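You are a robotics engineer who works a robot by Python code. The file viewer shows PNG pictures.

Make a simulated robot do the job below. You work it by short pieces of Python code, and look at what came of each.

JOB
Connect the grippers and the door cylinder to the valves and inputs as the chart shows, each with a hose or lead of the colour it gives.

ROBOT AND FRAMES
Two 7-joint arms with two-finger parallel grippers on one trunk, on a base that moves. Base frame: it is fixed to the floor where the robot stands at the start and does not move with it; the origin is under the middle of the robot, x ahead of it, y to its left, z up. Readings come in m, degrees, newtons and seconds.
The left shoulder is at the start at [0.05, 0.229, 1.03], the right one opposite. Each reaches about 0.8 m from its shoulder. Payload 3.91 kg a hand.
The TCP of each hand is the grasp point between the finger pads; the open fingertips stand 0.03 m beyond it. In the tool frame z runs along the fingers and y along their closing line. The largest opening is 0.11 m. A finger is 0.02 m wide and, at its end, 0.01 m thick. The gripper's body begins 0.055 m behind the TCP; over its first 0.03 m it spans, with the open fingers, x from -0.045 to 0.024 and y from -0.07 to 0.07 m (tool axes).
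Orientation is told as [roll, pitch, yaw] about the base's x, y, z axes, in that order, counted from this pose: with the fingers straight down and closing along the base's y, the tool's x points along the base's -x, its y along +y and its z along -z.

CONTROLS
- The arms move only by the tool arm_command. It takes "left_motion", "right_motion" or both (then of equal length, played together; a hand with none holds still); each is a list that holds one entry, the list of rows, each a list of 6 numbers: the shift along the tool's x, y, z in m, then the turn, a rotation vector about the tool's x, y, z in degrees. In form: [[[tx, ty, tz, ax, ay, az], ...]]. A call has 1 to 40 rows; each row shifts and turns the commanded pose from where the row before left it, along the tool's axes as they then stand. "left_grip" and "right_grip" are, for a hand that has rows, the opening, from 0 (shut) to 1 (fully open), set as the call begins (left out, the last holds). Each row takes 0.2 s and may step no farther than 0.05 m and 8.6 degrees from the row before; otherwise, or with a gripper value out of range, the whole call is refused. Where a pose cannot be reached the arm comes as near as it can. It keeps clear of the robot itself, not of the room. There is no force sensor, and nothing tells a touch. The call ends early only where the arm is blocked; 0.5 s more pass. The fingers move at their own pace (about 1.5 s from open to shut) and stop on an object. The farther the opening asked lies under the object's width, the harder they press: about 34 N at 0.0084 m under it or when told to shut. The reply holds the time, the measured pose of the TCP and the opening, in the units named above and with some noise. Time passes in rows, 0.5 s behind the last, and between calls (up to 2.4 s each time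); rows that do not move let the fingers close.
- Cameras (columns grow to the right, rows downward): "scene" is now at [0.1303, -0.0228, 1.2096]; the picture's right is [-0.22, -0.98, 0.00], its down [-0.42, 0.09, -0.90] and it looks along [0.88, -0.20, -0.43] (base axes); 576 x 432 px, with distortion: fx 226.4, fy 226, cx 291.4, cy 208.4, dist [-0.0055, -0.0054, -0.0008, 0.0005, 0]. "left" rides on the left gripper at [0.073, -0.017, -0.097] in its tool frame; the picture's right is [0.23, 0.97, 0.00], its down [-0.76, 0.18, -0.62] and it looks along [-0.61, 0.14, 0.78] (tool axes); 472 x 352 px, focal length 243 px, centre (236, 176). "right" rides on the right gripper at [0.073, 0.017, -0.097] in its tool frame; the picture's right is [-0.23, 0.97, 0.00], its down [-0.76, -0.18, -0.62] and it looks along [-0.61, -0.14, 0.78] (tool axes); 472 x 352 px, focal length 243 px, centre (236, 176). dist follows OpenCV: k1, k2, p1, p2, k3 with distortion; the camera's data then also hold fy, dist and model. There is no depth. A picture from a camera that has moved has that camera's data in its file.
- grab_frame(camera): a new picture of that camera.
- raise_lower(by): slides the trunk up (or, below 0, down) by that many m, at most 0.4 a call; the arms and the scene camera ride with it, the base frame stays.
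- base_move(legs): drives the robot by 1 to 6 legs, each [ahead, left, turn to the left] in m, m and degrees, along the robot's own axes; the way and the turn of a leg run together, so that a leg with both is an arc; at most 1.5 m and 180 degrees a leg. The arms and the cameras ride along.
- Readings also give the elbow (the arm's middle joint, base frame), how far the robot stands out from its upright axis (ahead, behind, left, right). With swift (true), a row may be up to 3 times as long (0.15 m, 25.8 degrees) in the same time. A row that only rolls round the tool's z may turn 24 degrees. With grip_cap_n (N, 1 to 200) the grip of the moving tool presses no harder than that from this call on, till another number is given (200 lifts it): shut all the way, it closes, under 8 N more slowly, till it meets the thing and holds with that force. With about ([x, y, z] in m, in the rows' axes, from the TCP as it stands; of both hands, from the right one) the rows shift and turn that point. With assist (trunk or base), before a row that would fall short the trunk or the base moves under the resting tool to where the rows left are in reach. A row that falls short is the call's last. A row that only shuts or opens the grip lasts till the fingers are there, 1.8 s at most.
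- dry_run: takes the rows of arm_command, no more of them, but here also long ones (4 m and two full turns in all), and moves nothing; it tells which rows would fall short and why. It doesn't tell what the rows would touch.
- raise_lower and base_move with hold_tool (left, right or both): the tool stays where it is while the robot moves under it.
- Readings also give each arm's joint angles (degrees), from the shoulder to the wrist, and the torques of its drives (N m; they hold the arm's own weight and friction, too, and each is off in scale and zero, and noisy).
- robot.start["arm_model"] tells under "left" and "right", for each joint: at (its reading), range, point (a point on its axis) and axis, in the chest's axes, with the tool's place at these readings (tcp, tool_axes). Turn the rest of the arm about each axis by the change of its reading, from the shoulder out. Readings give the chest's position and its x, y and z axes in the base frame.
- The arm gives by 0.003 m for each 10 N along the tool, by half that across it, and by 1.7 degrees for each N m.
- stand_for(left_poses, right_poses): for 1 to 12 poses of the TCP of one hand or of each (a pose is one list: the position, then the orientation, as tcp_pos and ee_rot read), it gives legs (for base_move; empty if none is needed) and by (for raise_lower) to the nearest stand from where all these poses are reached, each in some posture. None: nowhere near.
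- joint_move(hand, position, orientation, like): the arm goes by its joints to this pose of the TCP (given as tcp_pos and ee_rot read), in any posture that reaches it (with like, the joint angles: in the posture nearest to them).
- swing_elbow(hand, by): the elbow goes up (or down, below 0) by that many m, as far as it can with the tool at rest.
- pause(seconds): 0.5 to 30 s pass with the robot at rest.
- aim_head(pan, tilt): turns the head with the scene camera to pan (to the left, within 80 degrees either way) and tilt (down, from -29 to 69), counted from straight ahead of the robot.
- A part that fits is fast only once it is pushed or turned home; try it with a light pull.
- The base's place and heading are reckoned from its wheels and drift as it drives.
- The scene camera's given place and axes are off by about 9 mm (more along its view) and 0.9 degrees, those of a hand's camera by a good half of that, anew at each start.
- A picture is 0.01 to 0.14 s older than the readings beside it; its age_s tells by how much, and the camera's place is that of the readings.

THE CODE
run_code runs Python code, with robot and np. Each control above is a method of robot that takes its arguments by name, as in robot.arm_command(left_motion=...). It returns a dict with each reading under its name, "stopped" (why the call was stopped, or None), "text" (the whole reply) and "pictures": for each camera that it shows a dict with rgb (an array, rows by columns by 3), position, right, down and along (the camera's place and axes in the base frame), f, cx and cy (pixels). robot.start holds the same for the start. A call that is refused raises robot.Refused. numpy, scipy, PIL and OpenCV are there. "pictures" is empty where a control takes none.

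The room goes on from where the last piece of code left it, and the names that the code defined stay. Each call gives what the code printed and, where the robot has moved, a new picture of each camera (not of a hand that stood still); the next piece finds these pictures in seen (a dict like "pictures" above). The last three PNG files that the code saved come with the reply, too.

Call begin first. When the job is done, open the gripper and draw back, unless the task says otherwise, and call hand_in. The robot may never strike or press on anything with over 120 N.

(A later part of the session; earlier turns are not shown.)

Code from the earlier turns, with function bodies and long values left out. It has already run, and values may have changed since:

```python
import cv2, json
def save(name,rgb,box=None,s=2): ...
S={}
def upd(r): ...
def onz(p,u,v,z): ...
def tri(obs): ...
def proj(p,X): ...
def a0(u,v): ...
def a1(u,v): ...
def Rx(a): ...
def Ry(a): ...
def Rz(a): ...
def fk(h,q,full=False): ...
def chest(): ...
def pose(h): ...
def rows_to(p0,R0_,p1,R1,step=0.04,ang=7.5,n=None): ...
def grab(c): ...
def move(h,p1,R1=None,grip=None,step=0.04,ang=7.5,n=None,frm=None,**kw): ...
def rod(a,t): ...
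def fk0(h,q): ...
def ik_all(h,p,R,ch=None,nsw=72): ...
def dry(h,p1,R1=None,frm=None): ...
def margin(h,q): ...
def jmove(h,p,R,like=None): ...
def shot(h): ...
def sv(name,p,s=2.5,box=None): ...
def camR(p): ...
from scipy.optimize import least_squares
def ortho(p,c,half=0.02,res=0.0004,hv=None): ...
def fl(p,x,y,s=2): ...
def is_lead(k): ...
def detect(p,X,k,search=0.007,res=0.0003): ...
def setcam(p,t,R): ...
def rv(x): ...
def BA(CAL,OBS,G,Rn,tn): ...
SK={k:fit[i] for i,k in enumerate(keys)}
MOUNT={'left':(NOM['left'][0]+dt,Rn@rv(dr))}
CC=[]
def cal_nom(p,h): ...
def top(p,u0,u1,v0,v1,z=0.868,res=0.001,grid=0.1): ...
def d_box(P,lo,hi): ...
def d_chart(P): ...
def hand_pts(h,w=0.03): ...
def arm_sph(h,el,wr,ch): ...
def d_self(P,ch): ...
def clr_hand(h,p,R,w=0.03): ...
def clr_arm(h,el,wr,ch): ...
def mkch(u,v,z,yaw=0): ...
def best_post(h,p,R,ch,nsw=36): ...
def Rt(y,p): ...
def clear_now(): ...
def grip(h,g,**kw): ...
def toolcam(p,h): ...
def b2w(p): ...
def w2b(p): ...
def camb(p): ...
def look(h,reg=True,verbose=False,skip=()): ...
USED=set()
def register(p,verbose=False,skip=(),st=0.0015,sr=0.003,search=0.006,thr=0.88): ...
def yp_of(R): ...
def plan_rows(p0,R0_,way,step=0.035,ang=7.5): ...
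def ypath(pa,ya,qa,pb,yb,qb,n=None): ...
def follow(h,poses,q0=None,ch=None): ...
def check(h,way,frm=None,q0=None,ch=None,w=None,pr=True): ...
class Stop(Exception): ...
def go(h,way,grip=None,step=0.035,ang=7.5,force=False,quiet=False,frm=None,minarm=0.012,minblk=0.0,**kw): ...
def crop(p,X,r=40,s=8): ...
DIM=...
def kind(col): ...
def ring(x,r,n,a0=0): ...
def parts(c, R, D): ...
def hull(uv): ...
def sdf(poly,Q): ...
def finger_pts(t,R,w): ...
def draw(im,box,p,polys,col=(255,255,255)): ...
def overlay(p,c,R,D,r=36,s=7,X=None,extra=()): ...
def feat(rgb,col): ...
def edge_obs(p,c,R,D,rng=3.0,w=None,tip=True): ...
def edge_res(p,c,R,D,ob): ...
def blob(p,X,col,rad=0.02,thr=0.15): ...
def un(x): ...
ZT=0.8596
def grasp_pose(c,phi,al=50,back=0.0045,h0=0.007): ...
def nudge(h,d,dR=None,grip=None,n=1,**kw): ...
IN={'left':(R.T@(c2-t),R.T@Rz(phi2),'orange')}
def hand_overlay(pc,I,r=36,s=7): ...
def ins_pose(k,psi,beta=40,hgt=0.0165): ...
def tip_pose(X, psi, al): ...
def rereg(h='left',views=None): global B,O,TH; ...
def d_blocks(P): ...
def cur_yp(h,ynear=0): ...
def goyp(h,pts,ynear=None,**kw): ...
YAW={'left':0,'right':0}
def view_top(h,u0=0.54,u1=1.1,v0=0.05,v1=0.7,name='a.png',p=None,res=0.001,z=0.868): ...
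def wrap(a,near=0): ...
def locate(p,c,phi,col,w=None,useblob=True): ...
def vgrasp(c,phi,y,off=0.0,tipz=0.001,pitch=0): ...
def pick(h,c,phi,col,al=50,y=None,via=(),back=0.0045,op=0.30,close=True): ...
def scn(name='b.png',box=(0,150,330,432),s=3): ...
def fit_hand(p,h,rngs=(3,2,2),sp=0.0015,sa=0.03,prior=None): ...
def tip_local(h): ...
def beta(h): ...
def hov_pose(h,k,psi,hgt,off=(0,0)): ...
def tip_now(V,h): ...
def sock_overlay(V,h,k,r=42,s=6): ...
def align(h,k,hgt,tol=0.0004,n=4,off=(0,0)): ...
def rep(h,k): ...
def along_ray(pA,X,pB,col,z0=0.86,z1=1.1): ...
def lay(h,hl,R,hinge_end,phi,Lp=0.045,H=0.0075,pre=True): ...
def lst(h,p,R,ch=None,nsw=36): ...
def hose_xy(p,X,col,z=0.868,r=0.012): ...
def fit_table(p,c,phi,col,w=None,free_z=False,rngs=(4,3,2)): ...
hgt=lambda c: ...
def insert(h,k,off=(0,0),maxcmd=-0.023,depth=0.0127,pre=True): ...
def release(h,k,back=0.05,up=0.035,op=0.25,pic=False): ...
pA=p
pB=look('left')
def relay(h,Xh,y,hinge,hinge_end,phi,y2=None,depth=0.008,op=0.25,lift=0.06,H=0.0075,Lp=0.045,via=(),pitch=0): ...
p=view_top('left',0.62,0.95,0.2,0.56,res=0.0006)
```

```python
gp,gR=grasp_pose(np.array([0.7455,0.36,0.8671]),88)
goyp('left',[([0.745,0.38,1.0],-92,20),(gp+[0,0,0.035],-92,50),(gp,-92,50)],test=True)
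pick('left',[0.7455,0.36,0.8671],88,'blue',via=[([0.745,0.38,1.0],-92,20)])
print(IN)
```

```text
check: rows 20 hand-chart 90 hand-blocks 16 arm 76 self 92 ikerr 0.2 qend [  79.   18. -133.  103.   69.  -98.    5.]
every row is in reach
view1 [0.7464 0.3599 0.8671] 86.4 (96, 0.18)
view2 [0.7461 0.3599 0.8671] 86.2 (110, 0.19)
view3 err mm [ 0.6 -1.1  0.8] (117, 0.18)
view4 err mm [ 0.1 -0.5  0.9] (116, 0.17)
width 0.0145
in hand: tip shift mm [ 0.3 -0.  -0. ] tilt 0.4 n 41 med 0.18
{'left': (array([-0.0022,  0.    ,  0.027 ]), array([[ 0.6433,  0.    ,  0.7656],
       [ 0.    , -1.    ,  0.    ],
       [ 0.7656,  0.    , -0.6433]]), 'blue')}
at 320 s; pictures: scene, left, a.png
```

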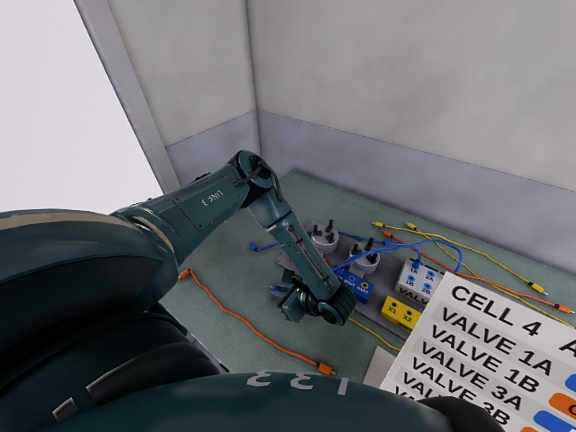

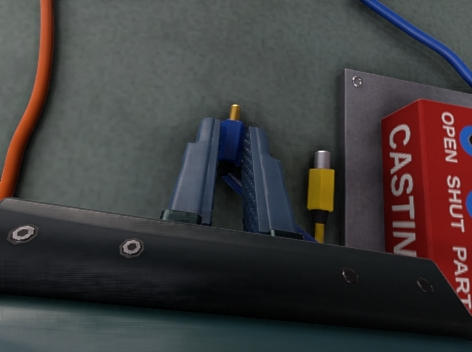

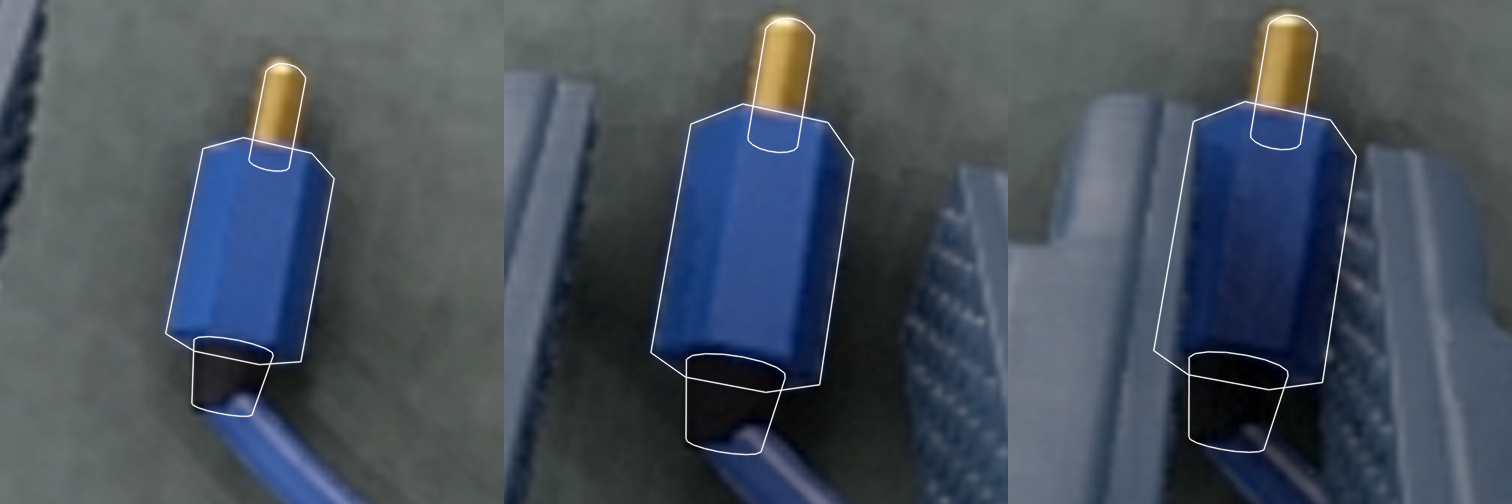

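```python
p,R=pose('left');hp,hR=hov_pose('left','C_OPEN',-25,0.04)
goyp('left',[(p+[0,0,0.05],-92,50),([0.78,0.37,1.03],-65,10),([0.84,0.38,1.04],-35,-30),(hp,-25,-beta('left'))],step=0.02)
insert('left','C_OPEN')
```

```text
left at [0.861 0.377 0.979] err [ 0.8 -2.3 -2.1] deg 0.4 w 0.0145 q [  74   74 -105  119   41  -33   44] clr h 87 37 a 41
 align C_OPEN nreg 5 True e mm [ -0.4   2.5 -24.5] tilt 0.3
 align C_OPEN nreg 5 True e mm [ 0.8  0.5 -0.5] tilt 0.2
 align C_OPEN nreg 5 True e mm [  0.8   0.5 -11.5] tilt 0.3
 align C_OPEN nreg 4 True e mm [-1.2  0.  -0.6] tilt 0.3
 align C_OPEN nreg 4 True e mm [-0.7 -1.1 -0.5] tilt 0.3
 align C_OPEN nreg 3 False e mm [0.6 0.6 0.7] tilt 0.3
 align C_OPEN nreg 4 True e mm [ 0.4  0.6 -0.1] tilt 0.3
  cmd -4.0 tip [-0.7  0.2 -2.9] nreg 3 tq 7.61 [0.03, 0.69]
  cmd -9.0 tip [-0.7  0.2 -6.5] nreg 3 tq 6.1 [-0.05, 0.14]
  cmd -17.0 tip [ -0.2  -0.1 -11.8] nreg 2 tq 5.84 [0.27, -0.12]
  cmd -20.0 tip [ -0.9   0.4 -12.4] nreg 2 tq 2.89 [0.36, -0.26]
  cmd -23.0 tip [ -0.7   0.3 -12.4] nreg 2 tq 1.57 [0.43, -0.4]
  cmd -9.4 tip [ -1.1   0.6 -12.1] nreg 2 tq 10.74 [-0.4, 0.86]
C_OPEN ('blue', np.float64(-12.4), np.float64(-12.1))
at 333 s; pictures: scene, left, a.png
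```

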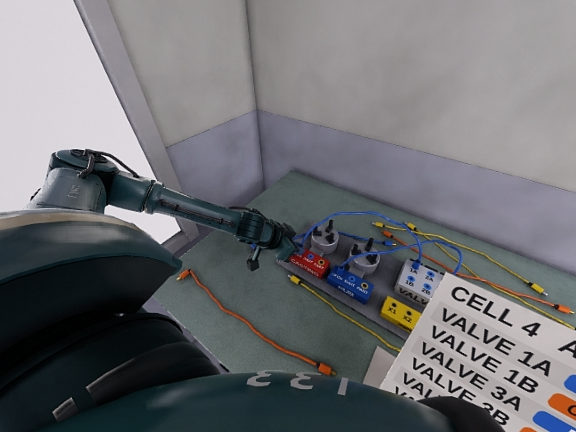

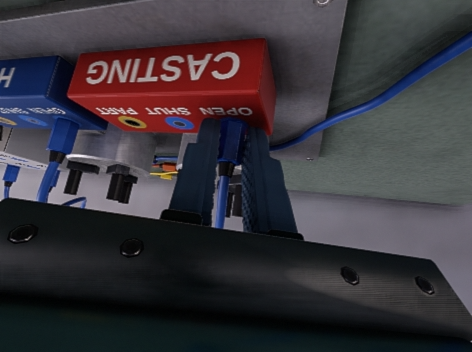

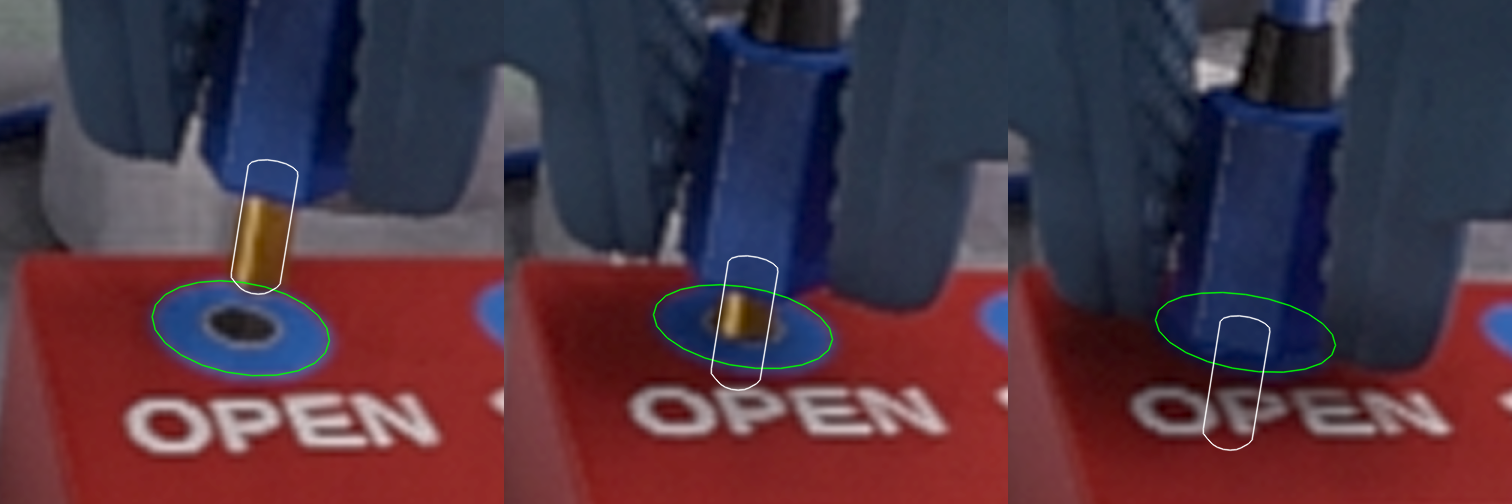

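```python
V=release('left','C_OPEN',back=0.05,up=0.04)
goyp('left',[([0.80,0.45,1.06],-10,0)],grip=1.0)
# label landmarks
LM={}
def gray(im): return im.astype(np.float32).mean(-1)
def make_lm(name,X,views,hu=0.008,hv=0.015,res=0.0004):
    best=None
    for p in views:
        d=X-p['position'];uv=proj(p,X+np.array([[a*hu,b*hv,0] for a in(-1,1) for b in(-1,1)]))
        if d@p['along']<0.05 or uv.min()<2 or uv[:,0].max()>470 or uv[:,1].max()>350: continue
        if occluded(p,uv): continue
        q=np.sqrt(abs(cv2.contourArea(hull(uv).astype(np.float32))))
        if best is None or q>best[0]: best=(q,p)
    if best: LM[name]=(X,gray(ortho(best[1],X,hu,res,hv)[0]),np.sqrt(4*hu*hv)/best[0])
    return best and round(best[0],1)
def occluded(p,uv,w=None):
    h=p['h'];pc=toolcam(p,h);w=p.get('w',0.11) if w is None else w
    line=(198+(uv[:,0])*(262-198)/430) if h=='left' else (198+(472-uv[:,0])*(262-198)/430+10*(uv[:,0]>400))
    if (uv[:,1]>line-3).any(): return True
    Q=np.vstack([uv,uv.mean(0)]);F=finger_pts(np.zeros(3),np.eye(3),w)
    if w<0.025: F.append(np.array([[x,y,z] for x in(-0.012,0.018) for y in(-0.009,0.009) for z in(-0.03,0.045)]))
    return any((sdf(hull(proj(pc,f)),Q)<1.5).any() for f in F)
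for k in SK:
    X=SK[k]+[-0.0172,0,0];print(k,make_lm('L'+k,X,CC[:8]),end='; ')
def detect_lm(p,name,search=0.005,res=0.0004):
    X,T,rs=LM[name];hu=(T.shape[0]-1)*res/2;hv=(T.shape[1]-1)*res/2;d=X-p['position']
    if d@p['along']<0.03 or -d[2]/np.linalg.norm(d)<0.25: return None
    uv=proj(p,X+np.array([[a*hu,b*hv,0] for a in(-1,1) for b in(-1,1)]))
    if uv.min()<1 or uv[:,0].max()>471 or uv[:,1].max()>351 or occluded(p,uv): return None
    n=int(round(search/res));im,XX=ortho(p,X,hu+n*res,res,hv+n*res);g=gray(im)
    sg=1.0/res*0.001;g=cv2.GaussianBlur(g,(0,0),sg);Tb=cv2.GaussianBlur(T,(0,0),sg)
    m=cv2.matchTemplate(g,Tb,cv2.TM_CCOEFF_NORMED);i,j=np.unravel_index(np.argmax(m),m.shape)
    if i<1 or j<1 or i>=m.shape[0]-1 or j>=m.shape[1]-1: return None
    di=0.5*(m[i-1,j]-m[i+1,j])/(m[i-1,j]-2*m[i,j]+m[i+1,j]);dj=0.5*(m[i,j-1]-m[i,j+1])/(m[i,j-1]-2*m[i,j]+m[i,j+1])
    Y=X+[-(i+di-n)*res,-(j+dj-n)*res,0];return proj(p,Y),float(m[i,j]),Y
_shot=shot
def shot(h):
    p=grab(h);p['tool']=pose(h);p['h']=h;p['w']=S[h+'_gripper_width'];return p
def register(p,verbose=False,skip=(),st=0.0012,sr=0.002,search=0.006,thr=0.88):
    h=p['h'];ob=[]
    for k in SK:
        if k in USED or k in skip: continue
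        d=SK[k]-p['position']
        if -d[2]/np.linalg.norm(d)<0.2: continue
        d=detect(p,SK[k],k,search)
        if d and d[1]>thr: ob.append((k,d[0],SK[k],0.2))
    for k in LM:
        d=detect_lm(p,k,min(search,0.008))
        if d and d[1]>0.86: ob.append((k,d[0],LM[k][0],0.35))
    if not ob: return p
    t,R=p['tool_read']
    def mk(x):
        t2=t+x[:3];R2=R@rv(x[3:]);q=setcam(p,t2+R2@MOUNT[h][0],R2@MOUNT[h][1]);q['tool']=(t2,R2);return q
    X=np.array([o[2] for o in ob]);UV=np.array([o[1] for o in ob]);sg=np.array([o[3] for o in ob])[:,None]
    W=np.ones((len(ob),1));x=np.zeros(6)
    for it in range(4):
        x=least_squares(lambda x:np.concatenate([x[:3]/st,x[3:]/sr,(W*(proj(mk(x),X)-UV)/sg).ravel()]),x,x_scale=1e-3).x
        e=np.linalg.norm(proj(mk(x),X)-UV,axis=1);W=1/np.sqrt(1+(e[:,None]/sg/1.5)**2)
    q=mk(x);q['nreg']=int((e<0.7).sum());q['corr']=x;q['ob']=[o for o,ee in zip(ob,e) if ee<0.7]
    if verbose: print('reg',' '.join('%s:%.2f'%(o[0],ee) for o,ee in zip(ob,e)),'dt mm',np.round(x[:3]*1e3,1),'dr',np.round(np.degrees(x[3:]),2))
    return q
register(V,True);p=look('left',verbose=True)
view_top('left',0.68,1.15,0.05,0.62,res=0.0007,p=p)
for v in(0.1,0.05,0.0,-0.05):
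    for psi in(-90,-70):
        pp,R=ins_pose('D_OPEN',psi);b=best_post('left',pp,R,mkch(0.413,v,1.28));print(v,psi,b and (np.round(b[:4],3),np.round(b[4]),np.round(b[5],2)),np.round(clr_hand('left',pp,R),3))
```

```text
left at [0.799 0.449 1.06 ] err [-0.7 -0.9 -0.4] deg 0.3 w 0.1095 q [  93   76 -100  116   88  -83   30] clr h 276 85 a 35
C_OPEN 31.1; C_SHUT 30.0; C_PART 29.0; H_OPEN 27.8; H_SHUT 29.0; H_PART 30.3; X1 24.4; X2 23.7; X3 13.9; X4 13.0; 1A 14.3; 2A 16.5; 3A 11.4; 1B 18.4; 2B 12.7; 3B 12.5; D_OPEN 13.0; D_HOME 13.4; D_END 13.9; D_SHUT 14.2; reg C_SHUT:0.17 C_PART:0.18 H_SHUT:0.27 H_PART:0.04 LC_OPEN:0.27 LC_SHUT:0.21 LC_PART:0.24 LH_SHUT:0.04 LH_PART:0.27 dt mm [0.6 0.5 0.5] dr [0.01 0.01 0.02]
reg H_SHUT:0.02 LC_OPEN:0.08 dt mm [ 0.8  0.5 -0.1] dr [-0.03 -0.02 -0.02]
0.1 -90 (array([ 0.057,  0.094,  0.025, 18.985]), array([ 71.,  -4., -97.,  55., 104., -41., -43.]), array([0.75, 0.29, 1.18])) [0.07  0.021]
0.1 -70 (array([ 0.057,  0.054,  0.031, 22.549]), array([ 64.,  -0., -90.,  69.,  65., -41.,   2.]), array([0.74, 0.31, 1.15])) [0.051 0.021]
0.05 -90 (array([ 0.063,  0.096,  0.051, 28.779]), array([ 68.,   6., -91.,  65.,  97., -44., -41.]), array([0.75, 0.29, 1.16])) [0.07  0.021]
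0.05 -70 (array([ 0.058,  0.054,  0.058, 31.704]), array([ 66.,   9., -93.,  78.,  66., -39.,   3.]), array([0.75, 0.31, 1.15])) [0.051 0.021]
0.0 -90 (array([ 0.064,  0.093,  0.076, 37.324]), array([ 69.,  14., -94.,  73., 100., -43., -44.]), array([0.75, 0.29, 1.17])) [0.07  0.021]
0.0 -70 (array([ 0.059,  0.054,  0.083, 40.272]), array([ 68.,  17., -95.,  85.,  69., -37.,   1.]), array([0.74, 0.3 , 1.16])) [0.051 0.021]
-0.05 -90 (array([ 0.065,  0.086,  0.095, 45.284]), array([ 64.,  22., -86.,  78.,  96., -48., -46.]), array([0.73, 0.28, 1.15])) [0.07  0.021]
-0.05 -70 (array([ 0.059,  0.054,  0.105, 48.41 ]), array([ 69.,  25., -97.,  90.,  73., -35.,  -3.]), array([0.73, 0.29, 1.18])) [0.051 0.021]
at 337 s; pictures: scene, left, a.png
```

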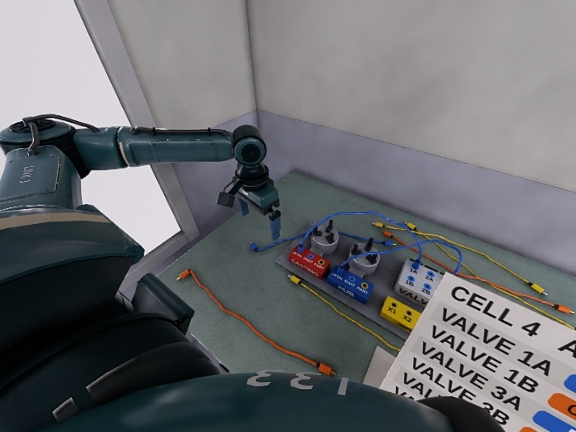

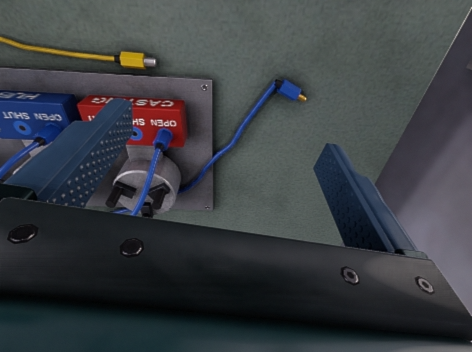

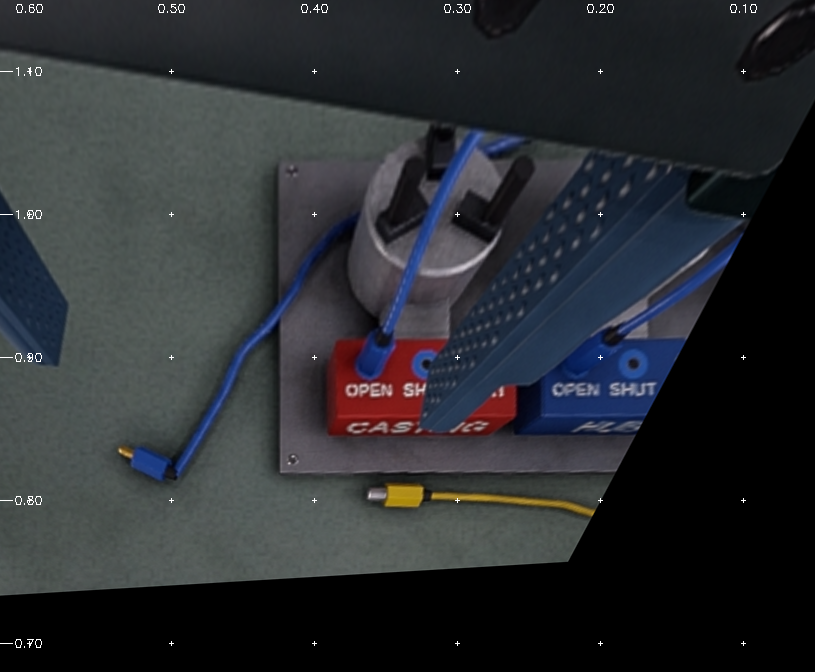

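```python
pick('left',[0.826,0.515,0.8671],62,'blue',via=[([0.82,0.50,1.0],-118,20)])
print(IN)
p,R=pose('left')
pts=[(p+[0,0.01,0.05],-118,50),([0.74,0.58,0.97],-70,35),([0.69,0.56,1.08],-35,15),([0.71,0.50,1.20],-20,-10),([0.74,0.42,1.33],-20,-30)]
goyp('left',pts,test=True)
```

```text
view1 [0.8262 0.5152 0.8671] 64.8 (98, 0.13)
view2 [0.8266 0.5159 0.8671] 64.7 (111, 0.17)
view3 err mm [ 0.4 -0.1 -0.4] (118, 0.18)
width 0.0148
in hand: tip shift mm [ 0.8 -0.4 -1.5] tilt 0.5 n 42 med 0.29
{'left': (array([-0.0029,  0.    ,  0.0283]), array([[ 0.64  ,  0.    ,  0.7684],
       [ 0.    , -1.    ,  0.    ],
       [ 0.7684,  0.    , -0.64  ]]), 'blue')}
check: rows 28 hand-chart 255 hand-blocks 26 arm 30 self 175 ikerr 0.0 qend [121.  85. -72. 127. 110. -99.  28.]
every row is in reach
at 344 s; pictures: scene, left, a.png
```

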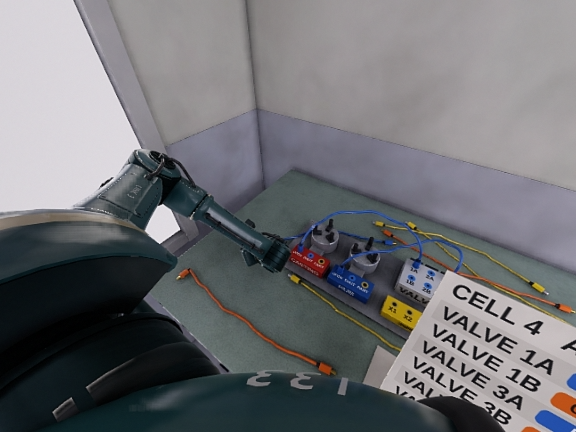

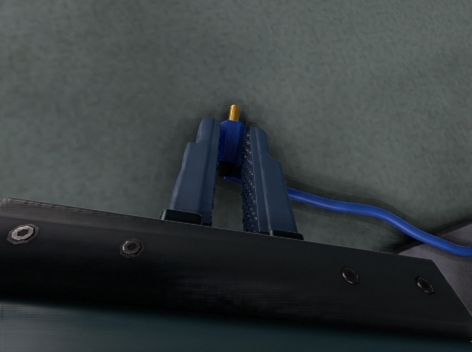

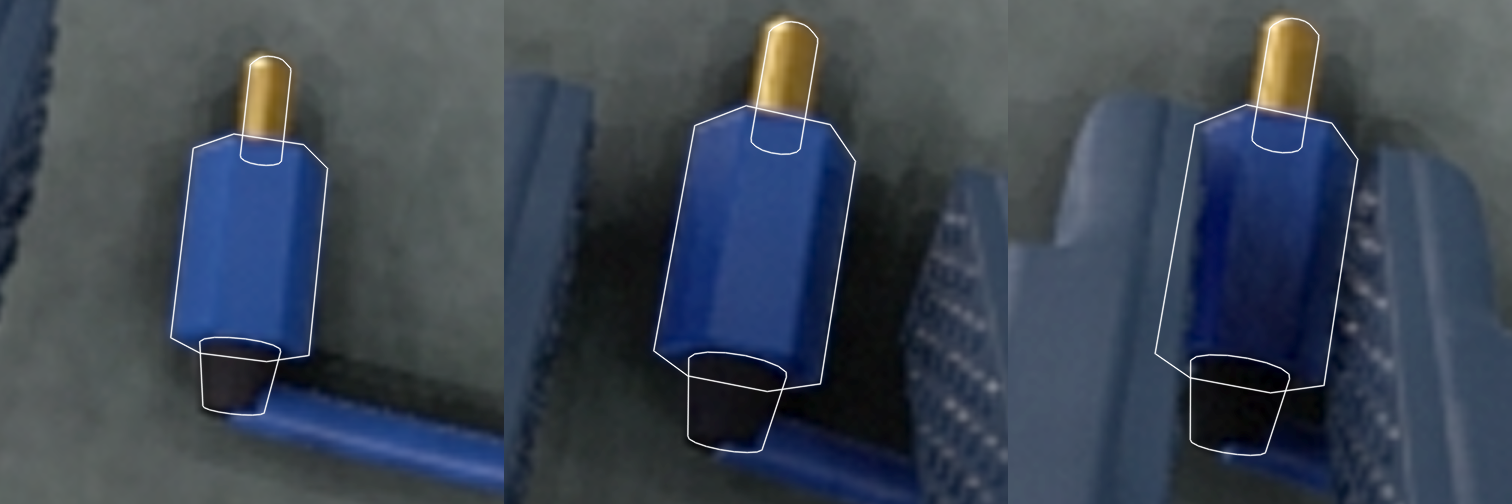

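```python
goyp('left',[(p+[0,0.01,0.04],-118,50),([0.72,0.58,0.95],-60,35)],step=0.015,ang=4)
s1=grab('scene')
goyp('left',[([0.62,0.57,0.98],-30,30)],step=0.015,ang=4)
s2=grab('scene')
save('a.png',np.hstack([s1['rgb'][170:340,200:440],s2['rgb'][170:340,200:440]]),None,3)
```

```text
left at [0.719 0.578 0.949] err [-1.  -2.  -0.6] deg 0.4 w 0.0148 q [  78   76 -110  109   63  -94  -20] clr h 256 22 a 45
left at [0.62  0.571 0.98 ] err [-0.4  0.7 -0.1] deg 0.6 w 0.0148 q [  77   94 -106  121   76  -95   -1] clr h 358 84 a 30
at 351 s; pictures: scene, left, a.png
```

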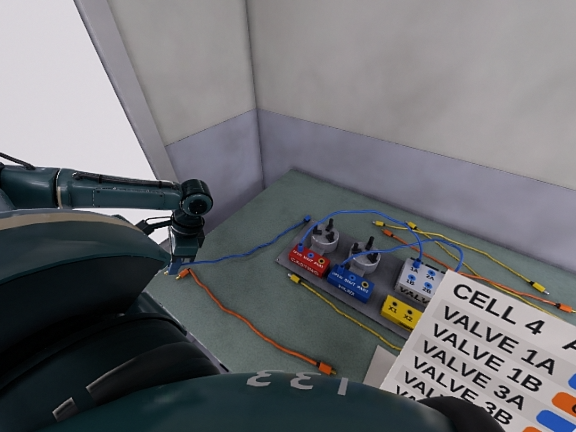

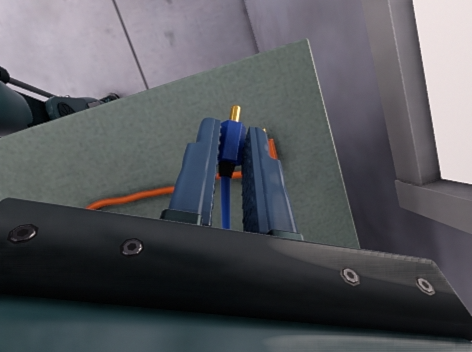

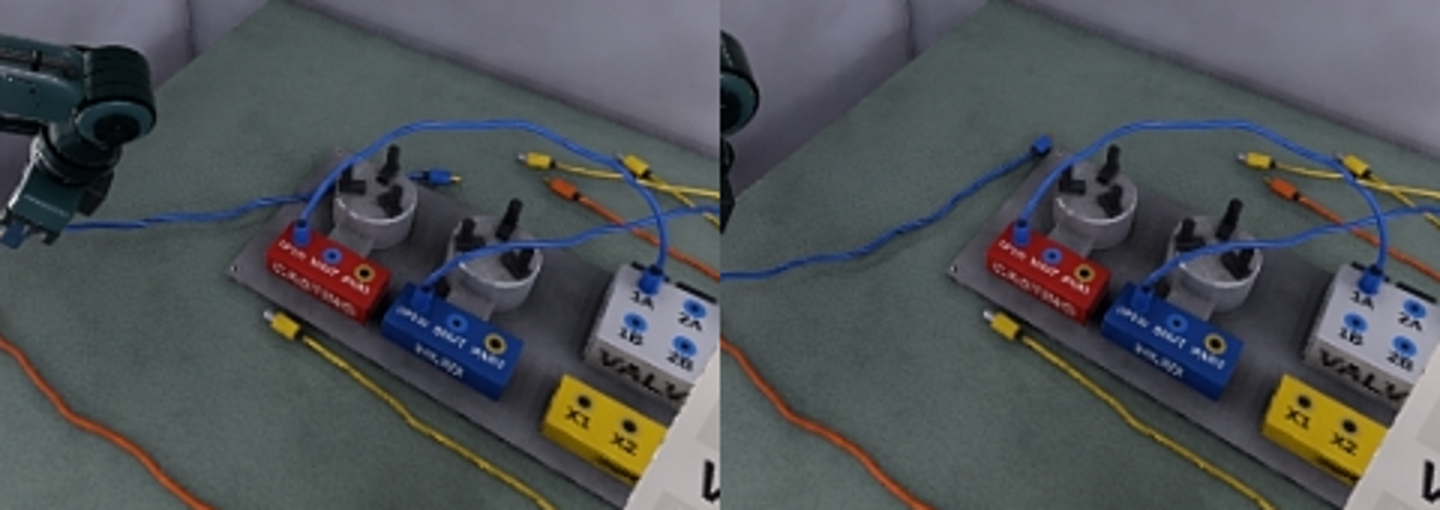

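```python
pts=[([0.66,0.56,1.10],-15,15),([0.70,0.52,1.22],10,-10),([0.70,0.42,1.35],35,-25)]
goyp('left',pts,test=True)
goyp('left',pts,step=0.015,ang=4)
upd(robot.pause(seconds=3))
V=look('left');Sc=grab('scene')
save('a.png',Sc['rgb'],(120,60,440,360),2.6)
```

```text
check: rows 16 hand-chart 306 hand-blocks 101 arm 30 self 168 ikerr 0.1 qend [ 19. 126.  26. 129. 121. -93.  78.]
every row is in reach
left at [0.698 0.42  1.349] err [-1.7  0.3 -0.7] deg 0.4 w 0.0148 q [ 158   71 -104  130  113 -115   90] clr h 306 101 a 30
at 363 s; pictures: scene, left, a.png
```

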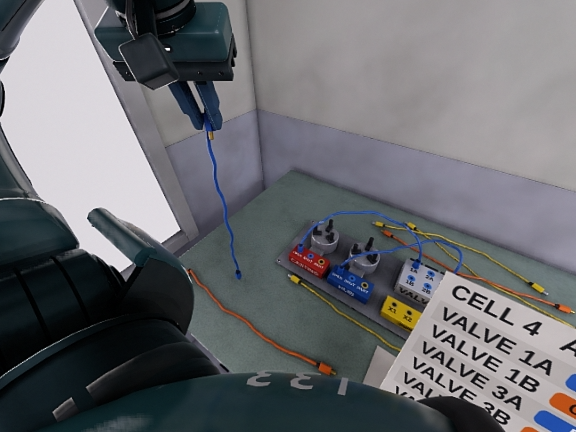

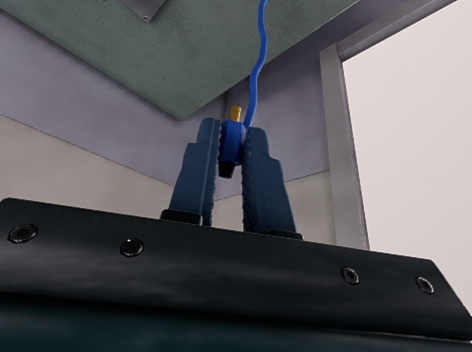

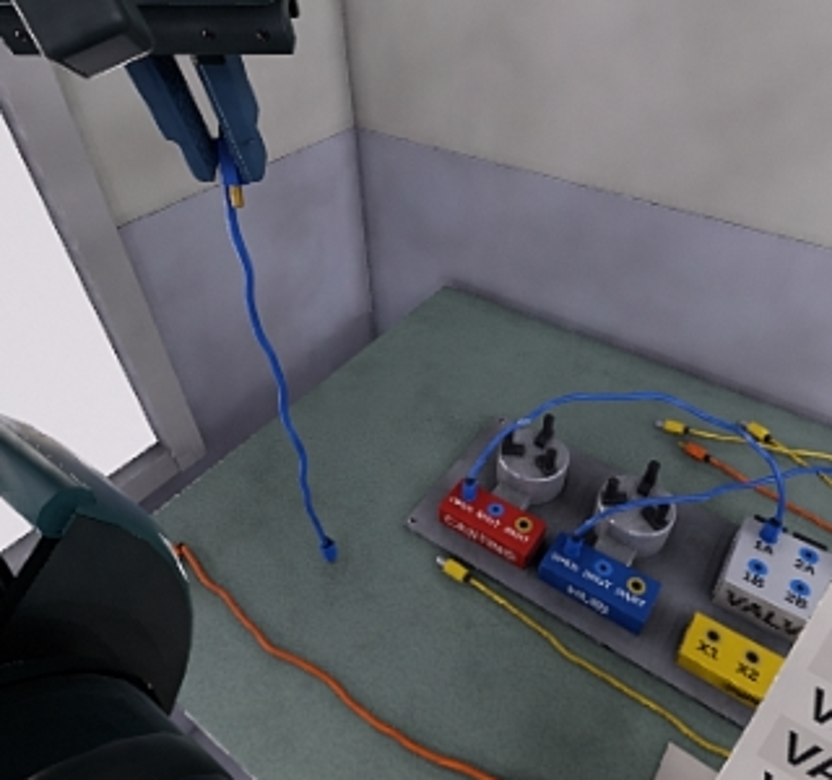

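```python
hp,hR=hov_pose('left','2A',0,0.05)
pts=[([0.665,0.37,1.355],45,-22),([0.75,0.29,1.31],30,-25),([0.84,0.21,1.22],10,-30),([0.92,0.11,1.10],-5,-38),(hp,0,-beta('left'))]
goyp('left',pts,test=True)
goyp('left',pts[:1],step=0.01,ang=3);upd(robot.pause(seconds=1))
goyp('left',pts[1:],step=0.015,ang=4)
V=look('left',verbose=True);Sc=grab('scene')
save('a.png',Sc['rgb'],(180,170,480,390),3)
```

```text
check: rows 22 hand-chart 23 hand-blocks 84 arm 39 self 29 ikerr 0.0 qend [  95.   -6. -123.   75.   59.  -57.  100.]
every row is in reach
left at [0.667 0.368 1.356] err [ 1.5 -1.8  0.8] deg 0.2 w 0.0148 q [ 159   60 -102  130  127 -114  112] clr h 278 273 a 65
left at [0.983 0.036 1.008] err [2.7 1.2 0.4] deg 0.6 w 0.0148 q [  95   -6 -122   74   59  -58   99] clr h 23 84 a 39
reg 2A:0.08 L1A:0.31 dt mm [-0.3  0.3  1.3] dr [-0.    0.    0.01]
at 382 s; pictures: scene, left, a.png
```

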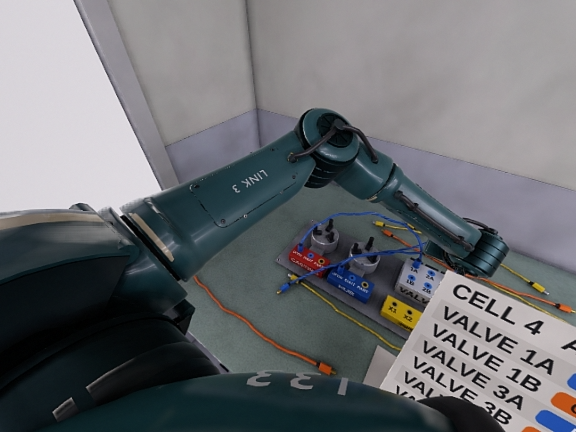

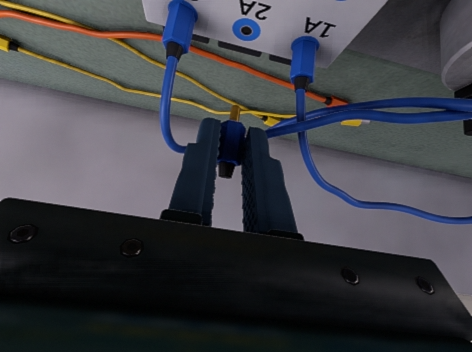

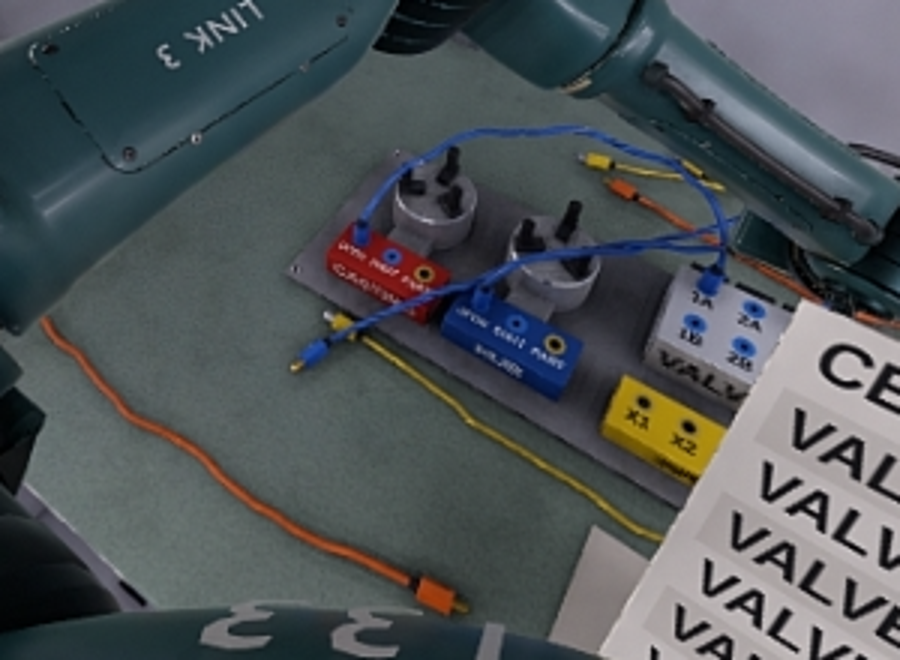

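```python
insert('left','2A')
V=release('left','2A',back=0.035,up=0.04,op=0.23,pic=True)
```

```text
align 2A nreg 2 True e mm [ -1.9  -1.5 -36.7] tilt 0.1
 align 2A nreg 5 True e mm [-0.9  0.   1.7] tilt 0.1
 align 2A nreg 5 True e mm [-0.9 -0.  -9.3] tilt 0.1
 align 2A nreg 5 True e mm [-0.3  0.3 -0.9] tilt 0.2
  cmd -4.0 tip [ 0.  -0.  -3.1] nreg 4 tq 14.36 [-0.38, 0.06]
  cmd -9.0 tip [ 0.  -0.  -6.1] nreg 4 tq 12.04 [0.16, 0.09]
  cmd -17.0 tip [ 0.1 -0.  -8.8] nreg 4 tq 8.43 [0.63, 0.39]
  cmd -20.0 tip [  0.1  -0.  -12.9] nreg 4 tq 9.2 [0.54, 0.42]
  cmd -23.0 tip [  0.1  -0.  -12.9] nreg 4 tq 6.68 [0.9, 0.55]
  cmd -9.9 tip [ -0.1  -0.  -12.9] nreg 4 tq 19.07 [-1.27, -0.38]
2A ('blue', np.float64(-12.9), np.float64(-12.9))
at 392 s; pictures: scene, left, a.png, b.png
```

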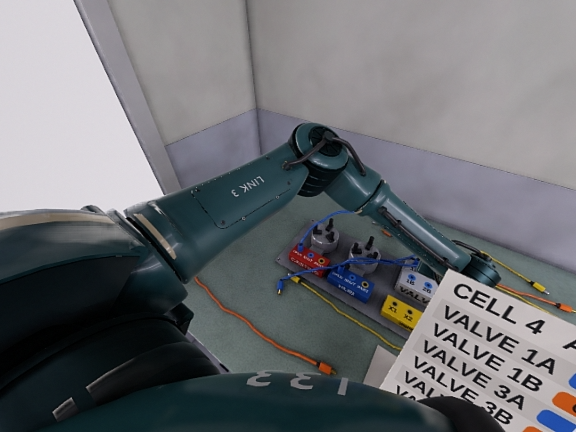

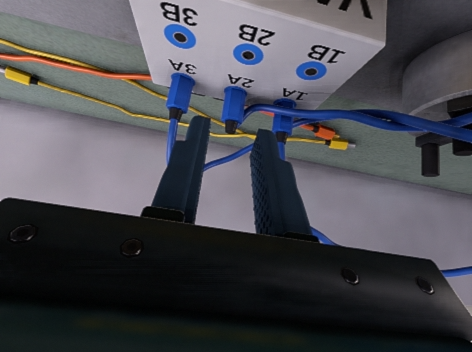

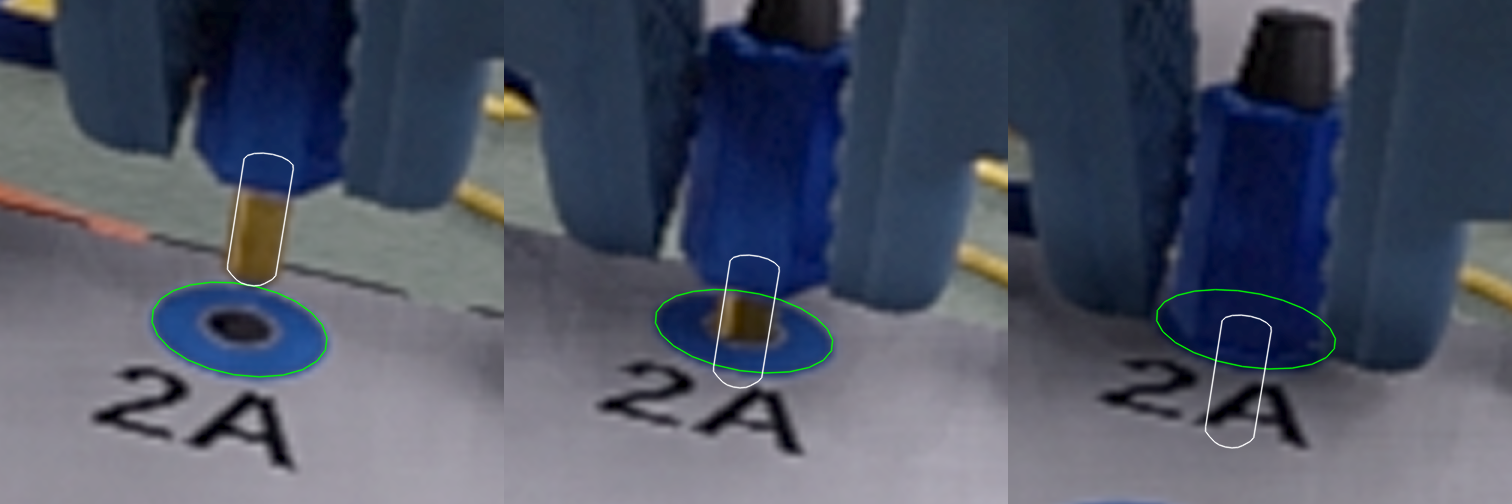

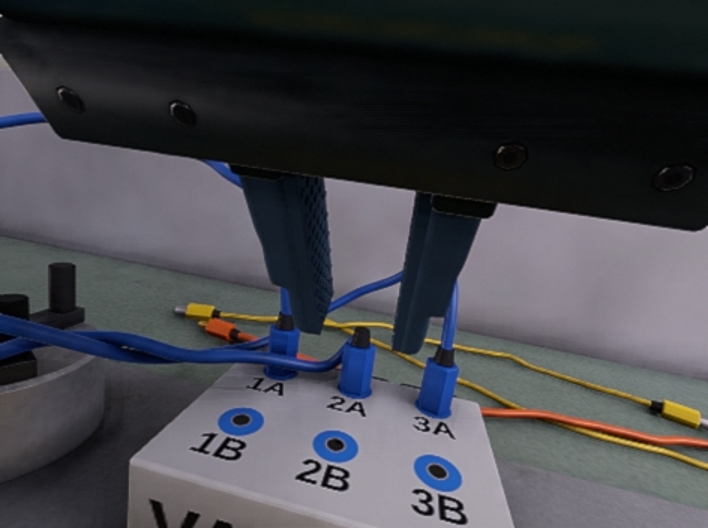

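```python
goyp('left',[([0.92,0.11,1.11],-15,-33),([0.85,0.22,1.12],-15,-15),([0.74,0.35,1.05],-20,8)],grip=0.3)
grip('left',1.0)
p=view_top('left',0.62,0.95,0.2,0.56,res=0.0006)
```

```text
left at [0.738 0.346 1.049] err [-1.6 -4.4 -1.1] deg 0.1 w 0.0329 q [ 112   59 -125  128   95  -76   44] clr h 30 82 a 33
at 397 s; pictures: scene, left, a.png
```

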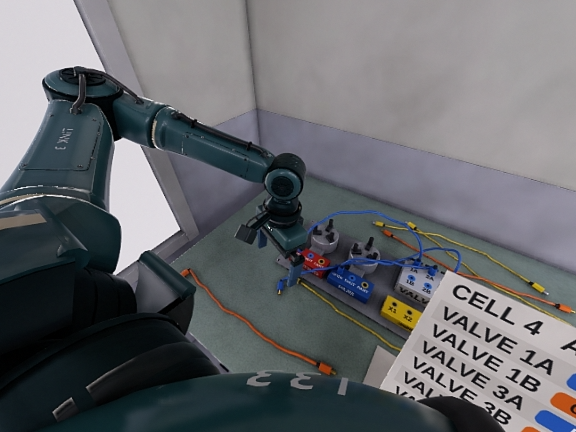

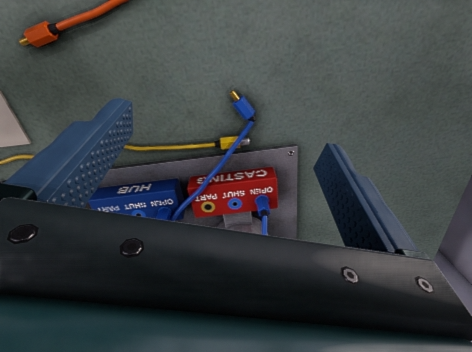

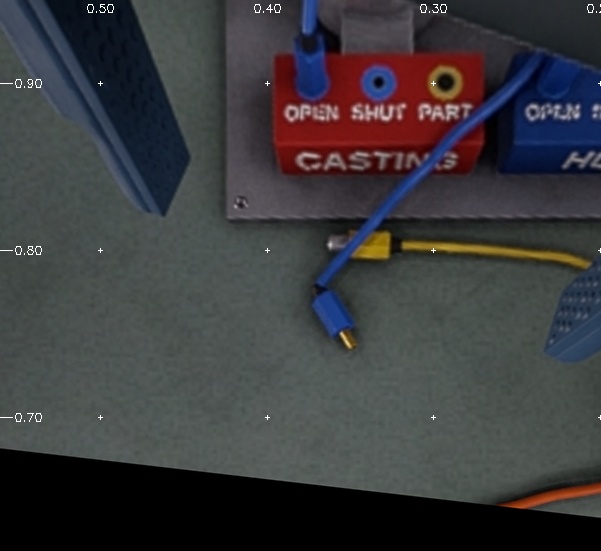

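```python
def vmove(h,c,phi,c2,phi2,col,y=None,lift=0.012,op=0.28,via=()):
    D=DIM[kind(col)];y=wrap(phi+180,YAW[h]) if y is None else y;c=np.array(c,float);c2=np.array(c2,float)
    def vg(c,y): return np.array([c[0],c[1],c[2]-D['H']+0.001+0.03])
    goyp(h,[(vg(c,y)+[0,0,0.04],y,0)],grip=op,quiet=True)
    V=look(h);c,ph,ql=locate(V,c,phi,col,S[h+'_gripper_width']);print(c,ph,ql)
    if ql[0]<35 or ql[1]>0.5: save('a.png',overlay(V,c,Rz(ph),D,42,6),None,1);raise Stop('poor fit')
    y+=ph-phi;t,R=V['tool'];nudge(h,vg(c,y)-t,Rt(y,0)@R.T,n=3);YAW[h]=y
    w=grip(h,0);print('w',w)
    if w<0.011: raise Stop('missed')
    y2=y+phi2-ph
    goyp(h,[(vg(c,y)+[0,0,lift],y,0)]+list(via)+[(vg(c2,y2)+[0,0,max(lift,0.006)],y2,0)],step=0.015,ang=6,quiet=True)
    nudge(h,vg(c2,y2)+[0,0,0.0005]-look(h)['tool'][0],n=2)
    grip(h,op);goyp(h,[(vg(c2,y2)+[0,0,0.05],y2,0)],quiet=True)
vmove('left',[0.762,0.36,0.8671],210,[0.738,0.365,0.8671],100,'blue')
V=look('left');c,phi,ql=locate(V,[0.738,0.365,0.8671],100,'blue',S['left_gripper_width']);print(c,phi,ql)
pick('left',c,phi,'blue')
print(IN)
```

```text
[0.7621 0.36   0.8671] 211.53720344772026 (104, 0.16)
w 0.0145
[0.739  0.3628 0.8671] 102.49597053565289 (41, 0.42)
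view1 [0.7376 0.3622 0.8671] 123.1 (53, 0.53)
Traceback (most recent call last):
  File "code81", line 17, in <module>
    pick('left',c,phi,'blue')
    ~~~~^^^^^^^^^^^^^^^^^^^^^
  File "code38", line 9, in pick
    if ql[0]<45 or ql[1]>0.45: raise Stop('poor fit')
                               ^^^^^^^^^^^^^^^^^^^^^^
Stop: poor fit
at 411 s; pictures: scene, left, a.png
```

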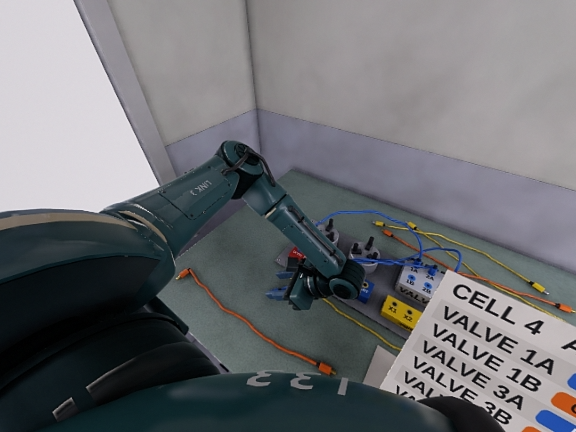

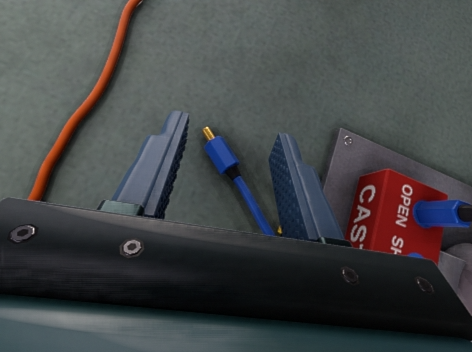

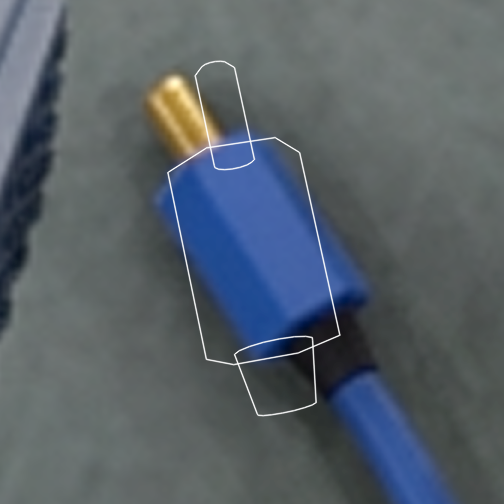

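```python
def locate(p,c,phi,col,w=None,useblob=True,span=(-12,0,12)):
    c=np.array(c,float);cands=[]
    if useblob:
        b=blob(p,c,col,0.015,{'blue':0.05,'orange':0.12,'yellow':0.15}[col])
        if b is not None and np.linalg.norm(b[0]-c)<0.015:
            c=b[0];cands.append(b[1]+180*np.round((phi-b[1])/180))
    best=None
    for ph in [phi+d for d in span]+cands:
        r=fit_table(p,c,ph,col,w)
        sc=r[2][0]/(0.25+r[2][1])
        if best is None or sc>best[0]: best=(sc,r)
    return best[1]
V=look('left');c,phi,ql=locate(V,[0.738,0.362,0.8671],140,'blue',S['left_gripper_width']);print(c,phi,ql)
for al in(50,46,44,42,40):
    gp,gR=grasp_pose(c,phi,al);pp,R=ins_pose('D_OPEN',-75,90-al);print(al,clr_hand('left',gp,gR),clr_hand('left',pp,R))
```

```text
[0.738  0.3635 0.8671] 143.36861789581354 (92, 0.25)
50 (np.float64(0.22367401431092052), np.float64(-0.007303952263364213)) (np.float64(0.05611087751871563), np.float64(0.020698535971786957))
46 (np.float64(0.22084777555821997), np.float64(-0.0012189461564567818)) (np.float64(0.05213280386595941), np.float64(0.019264312575142394))
44 (np.float64(0.21956083945298957), np.float64(0.0017428254291016552)) (np.float64(0.05034959438278533), np.float64(0.01852140153576488))
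42 (np.float64(0.2183650790115356), np.float64(0.004645942397708444)) (np.float64(0.04870284092333836), np.float64(0.017762490900638316))
40 (np.float64(0.21726506858021974), np.float64(0.007486867748528478)) (np.float64(0.047190766759777444), np.float64(0.01698850528547059))
at 411 s; pictures: none, as the robot has not moved
```

```python
p,R=pose('left')
pick('left',c,phi,'blue',al=42,via=[(p+[0,0,0.03],-60,42)])
print(IN,beta('left'))
p,R=pose('left');hp,hR=hov_pose('left','D_OPEN',-80,0.05)
pts=[(p+[0,0,0.06],-37,42),([0.79,0.29,1.08],-45,0),([0.86,0.13,1.12],-70,-35),([0.885,-0.02,1.08],-80,-48),(hp,-80,-48)]
goyp('left',pts,test=True)
```

```text
view1 [0.7379 0.3633 0.8671] 142.7 (98, 0.24)
view2 [0.7381 0.3631 0.8671] 142.9 (116, 0.26)
view3 err mm [-0.3 -0.  -0.9] (119, 0.3)
width 0.0145
in hand: tip shift mm [-2.3  0.6  3.2] tilt -4.8 n 41 med 0.42
{'left': (array([-0.0018,  0.    ,  0.0292]), array([[ 0.7445,  0.    ,  0.6677],
       [ 0.    , -1.    ,  0.    ],
       [ 0.6677,  0.    , -0.7445]]), 'blue')} 48.11358359911773
check: rows 23 hand-chart 43 hand-blocks 36 arm 83 self 50 ikerr 0.0 qend [ 71.   5. -91.  74.  85. -36. -17.]
every row is in reach
at 415 s; pictures: scene, left, a.png
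```

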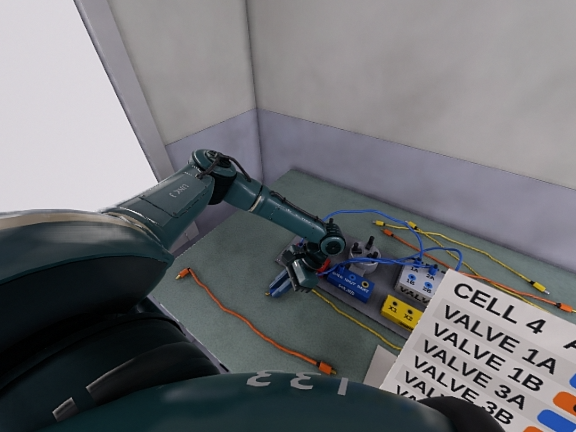

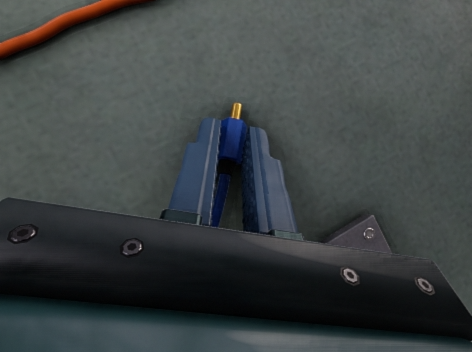

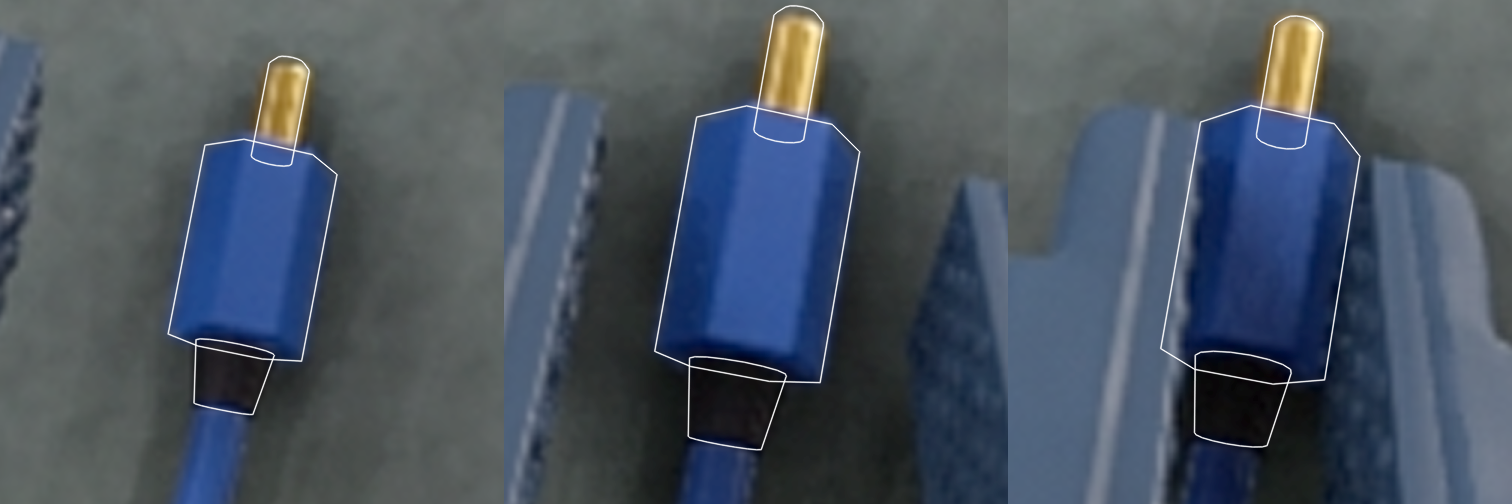

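```python
V=look('left');t,R=V['tool'];D=DIM['hose'];ct,Rt_,col=IN['left']
c0=t+R@ct;d0=R@Rt_[:,0];ph=np.degrees(np.arctan2(d0[1],d0[0]));w=S['left_gripper_width']-0.001
ims=[];TT={}
for th in(0,4,8,12,16):
    Rp=Rz(ph)@Ry(th);cz=ZT+0.0075*np.cos(np.radians(th))+0.012*np.sin(np.radians(th));x=np.zeros(2)
    un=lambda x:np.array([c0[0],c0[1],cz])+Rz(ph)@[x[0],x[1],0]
    for rng in(3,2,2):
        ob=edge_obs(V,un(x),Rp,D,rng,w)
        s=least_squares(lambda x:np.append(edge_res(V,un(x),Rp,D,ob)/0.3,x[1]/0.0003),x,loss='soft_l1',x_scale=1e-3);x=s.x
    TT[th]=(R.T@(un(x)-t),R.T@Rp);print(th,len(ob),'cost/n %.2f'%(s.cost/len(ob)),x*1e3,TT[th][0])
    if th in(4,8,12): ims.append(overlay(V,un(x),Rp,D,38,6.5 if 0 else 6,X=c0+0.003*d0))
ims.append(np.clip(255*(crop(V,c0+0.003*d0,38,6)[0]/255.)**0.55,0,255).astype(np.uint8))
save('a.png',np.hstack([i[:,70:390] for i in ims]),None,1.15)
```

```text
0 44 cost/n 1.45 [-0.638  -0.1488] [-0.0019  0.0001  0.0283]
4 44 cost/n 0.97 [-0.7578 -0.2079] [-0.0014  0.0002  0.0276]
8 41 cost/n 0.90 [-0.6932 -0.2387] [-0.0008  0.0002  0.0271]
12 36 cost/n 1.23 [-0.9846 -0.2416] [-0.0006  0.0002  0.0263]
16 35 cost/n 1.02 [-1.0867 -0.3099] [-0.0002  0.0003  0.0257]
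at 415 s; pictures: a.png
```

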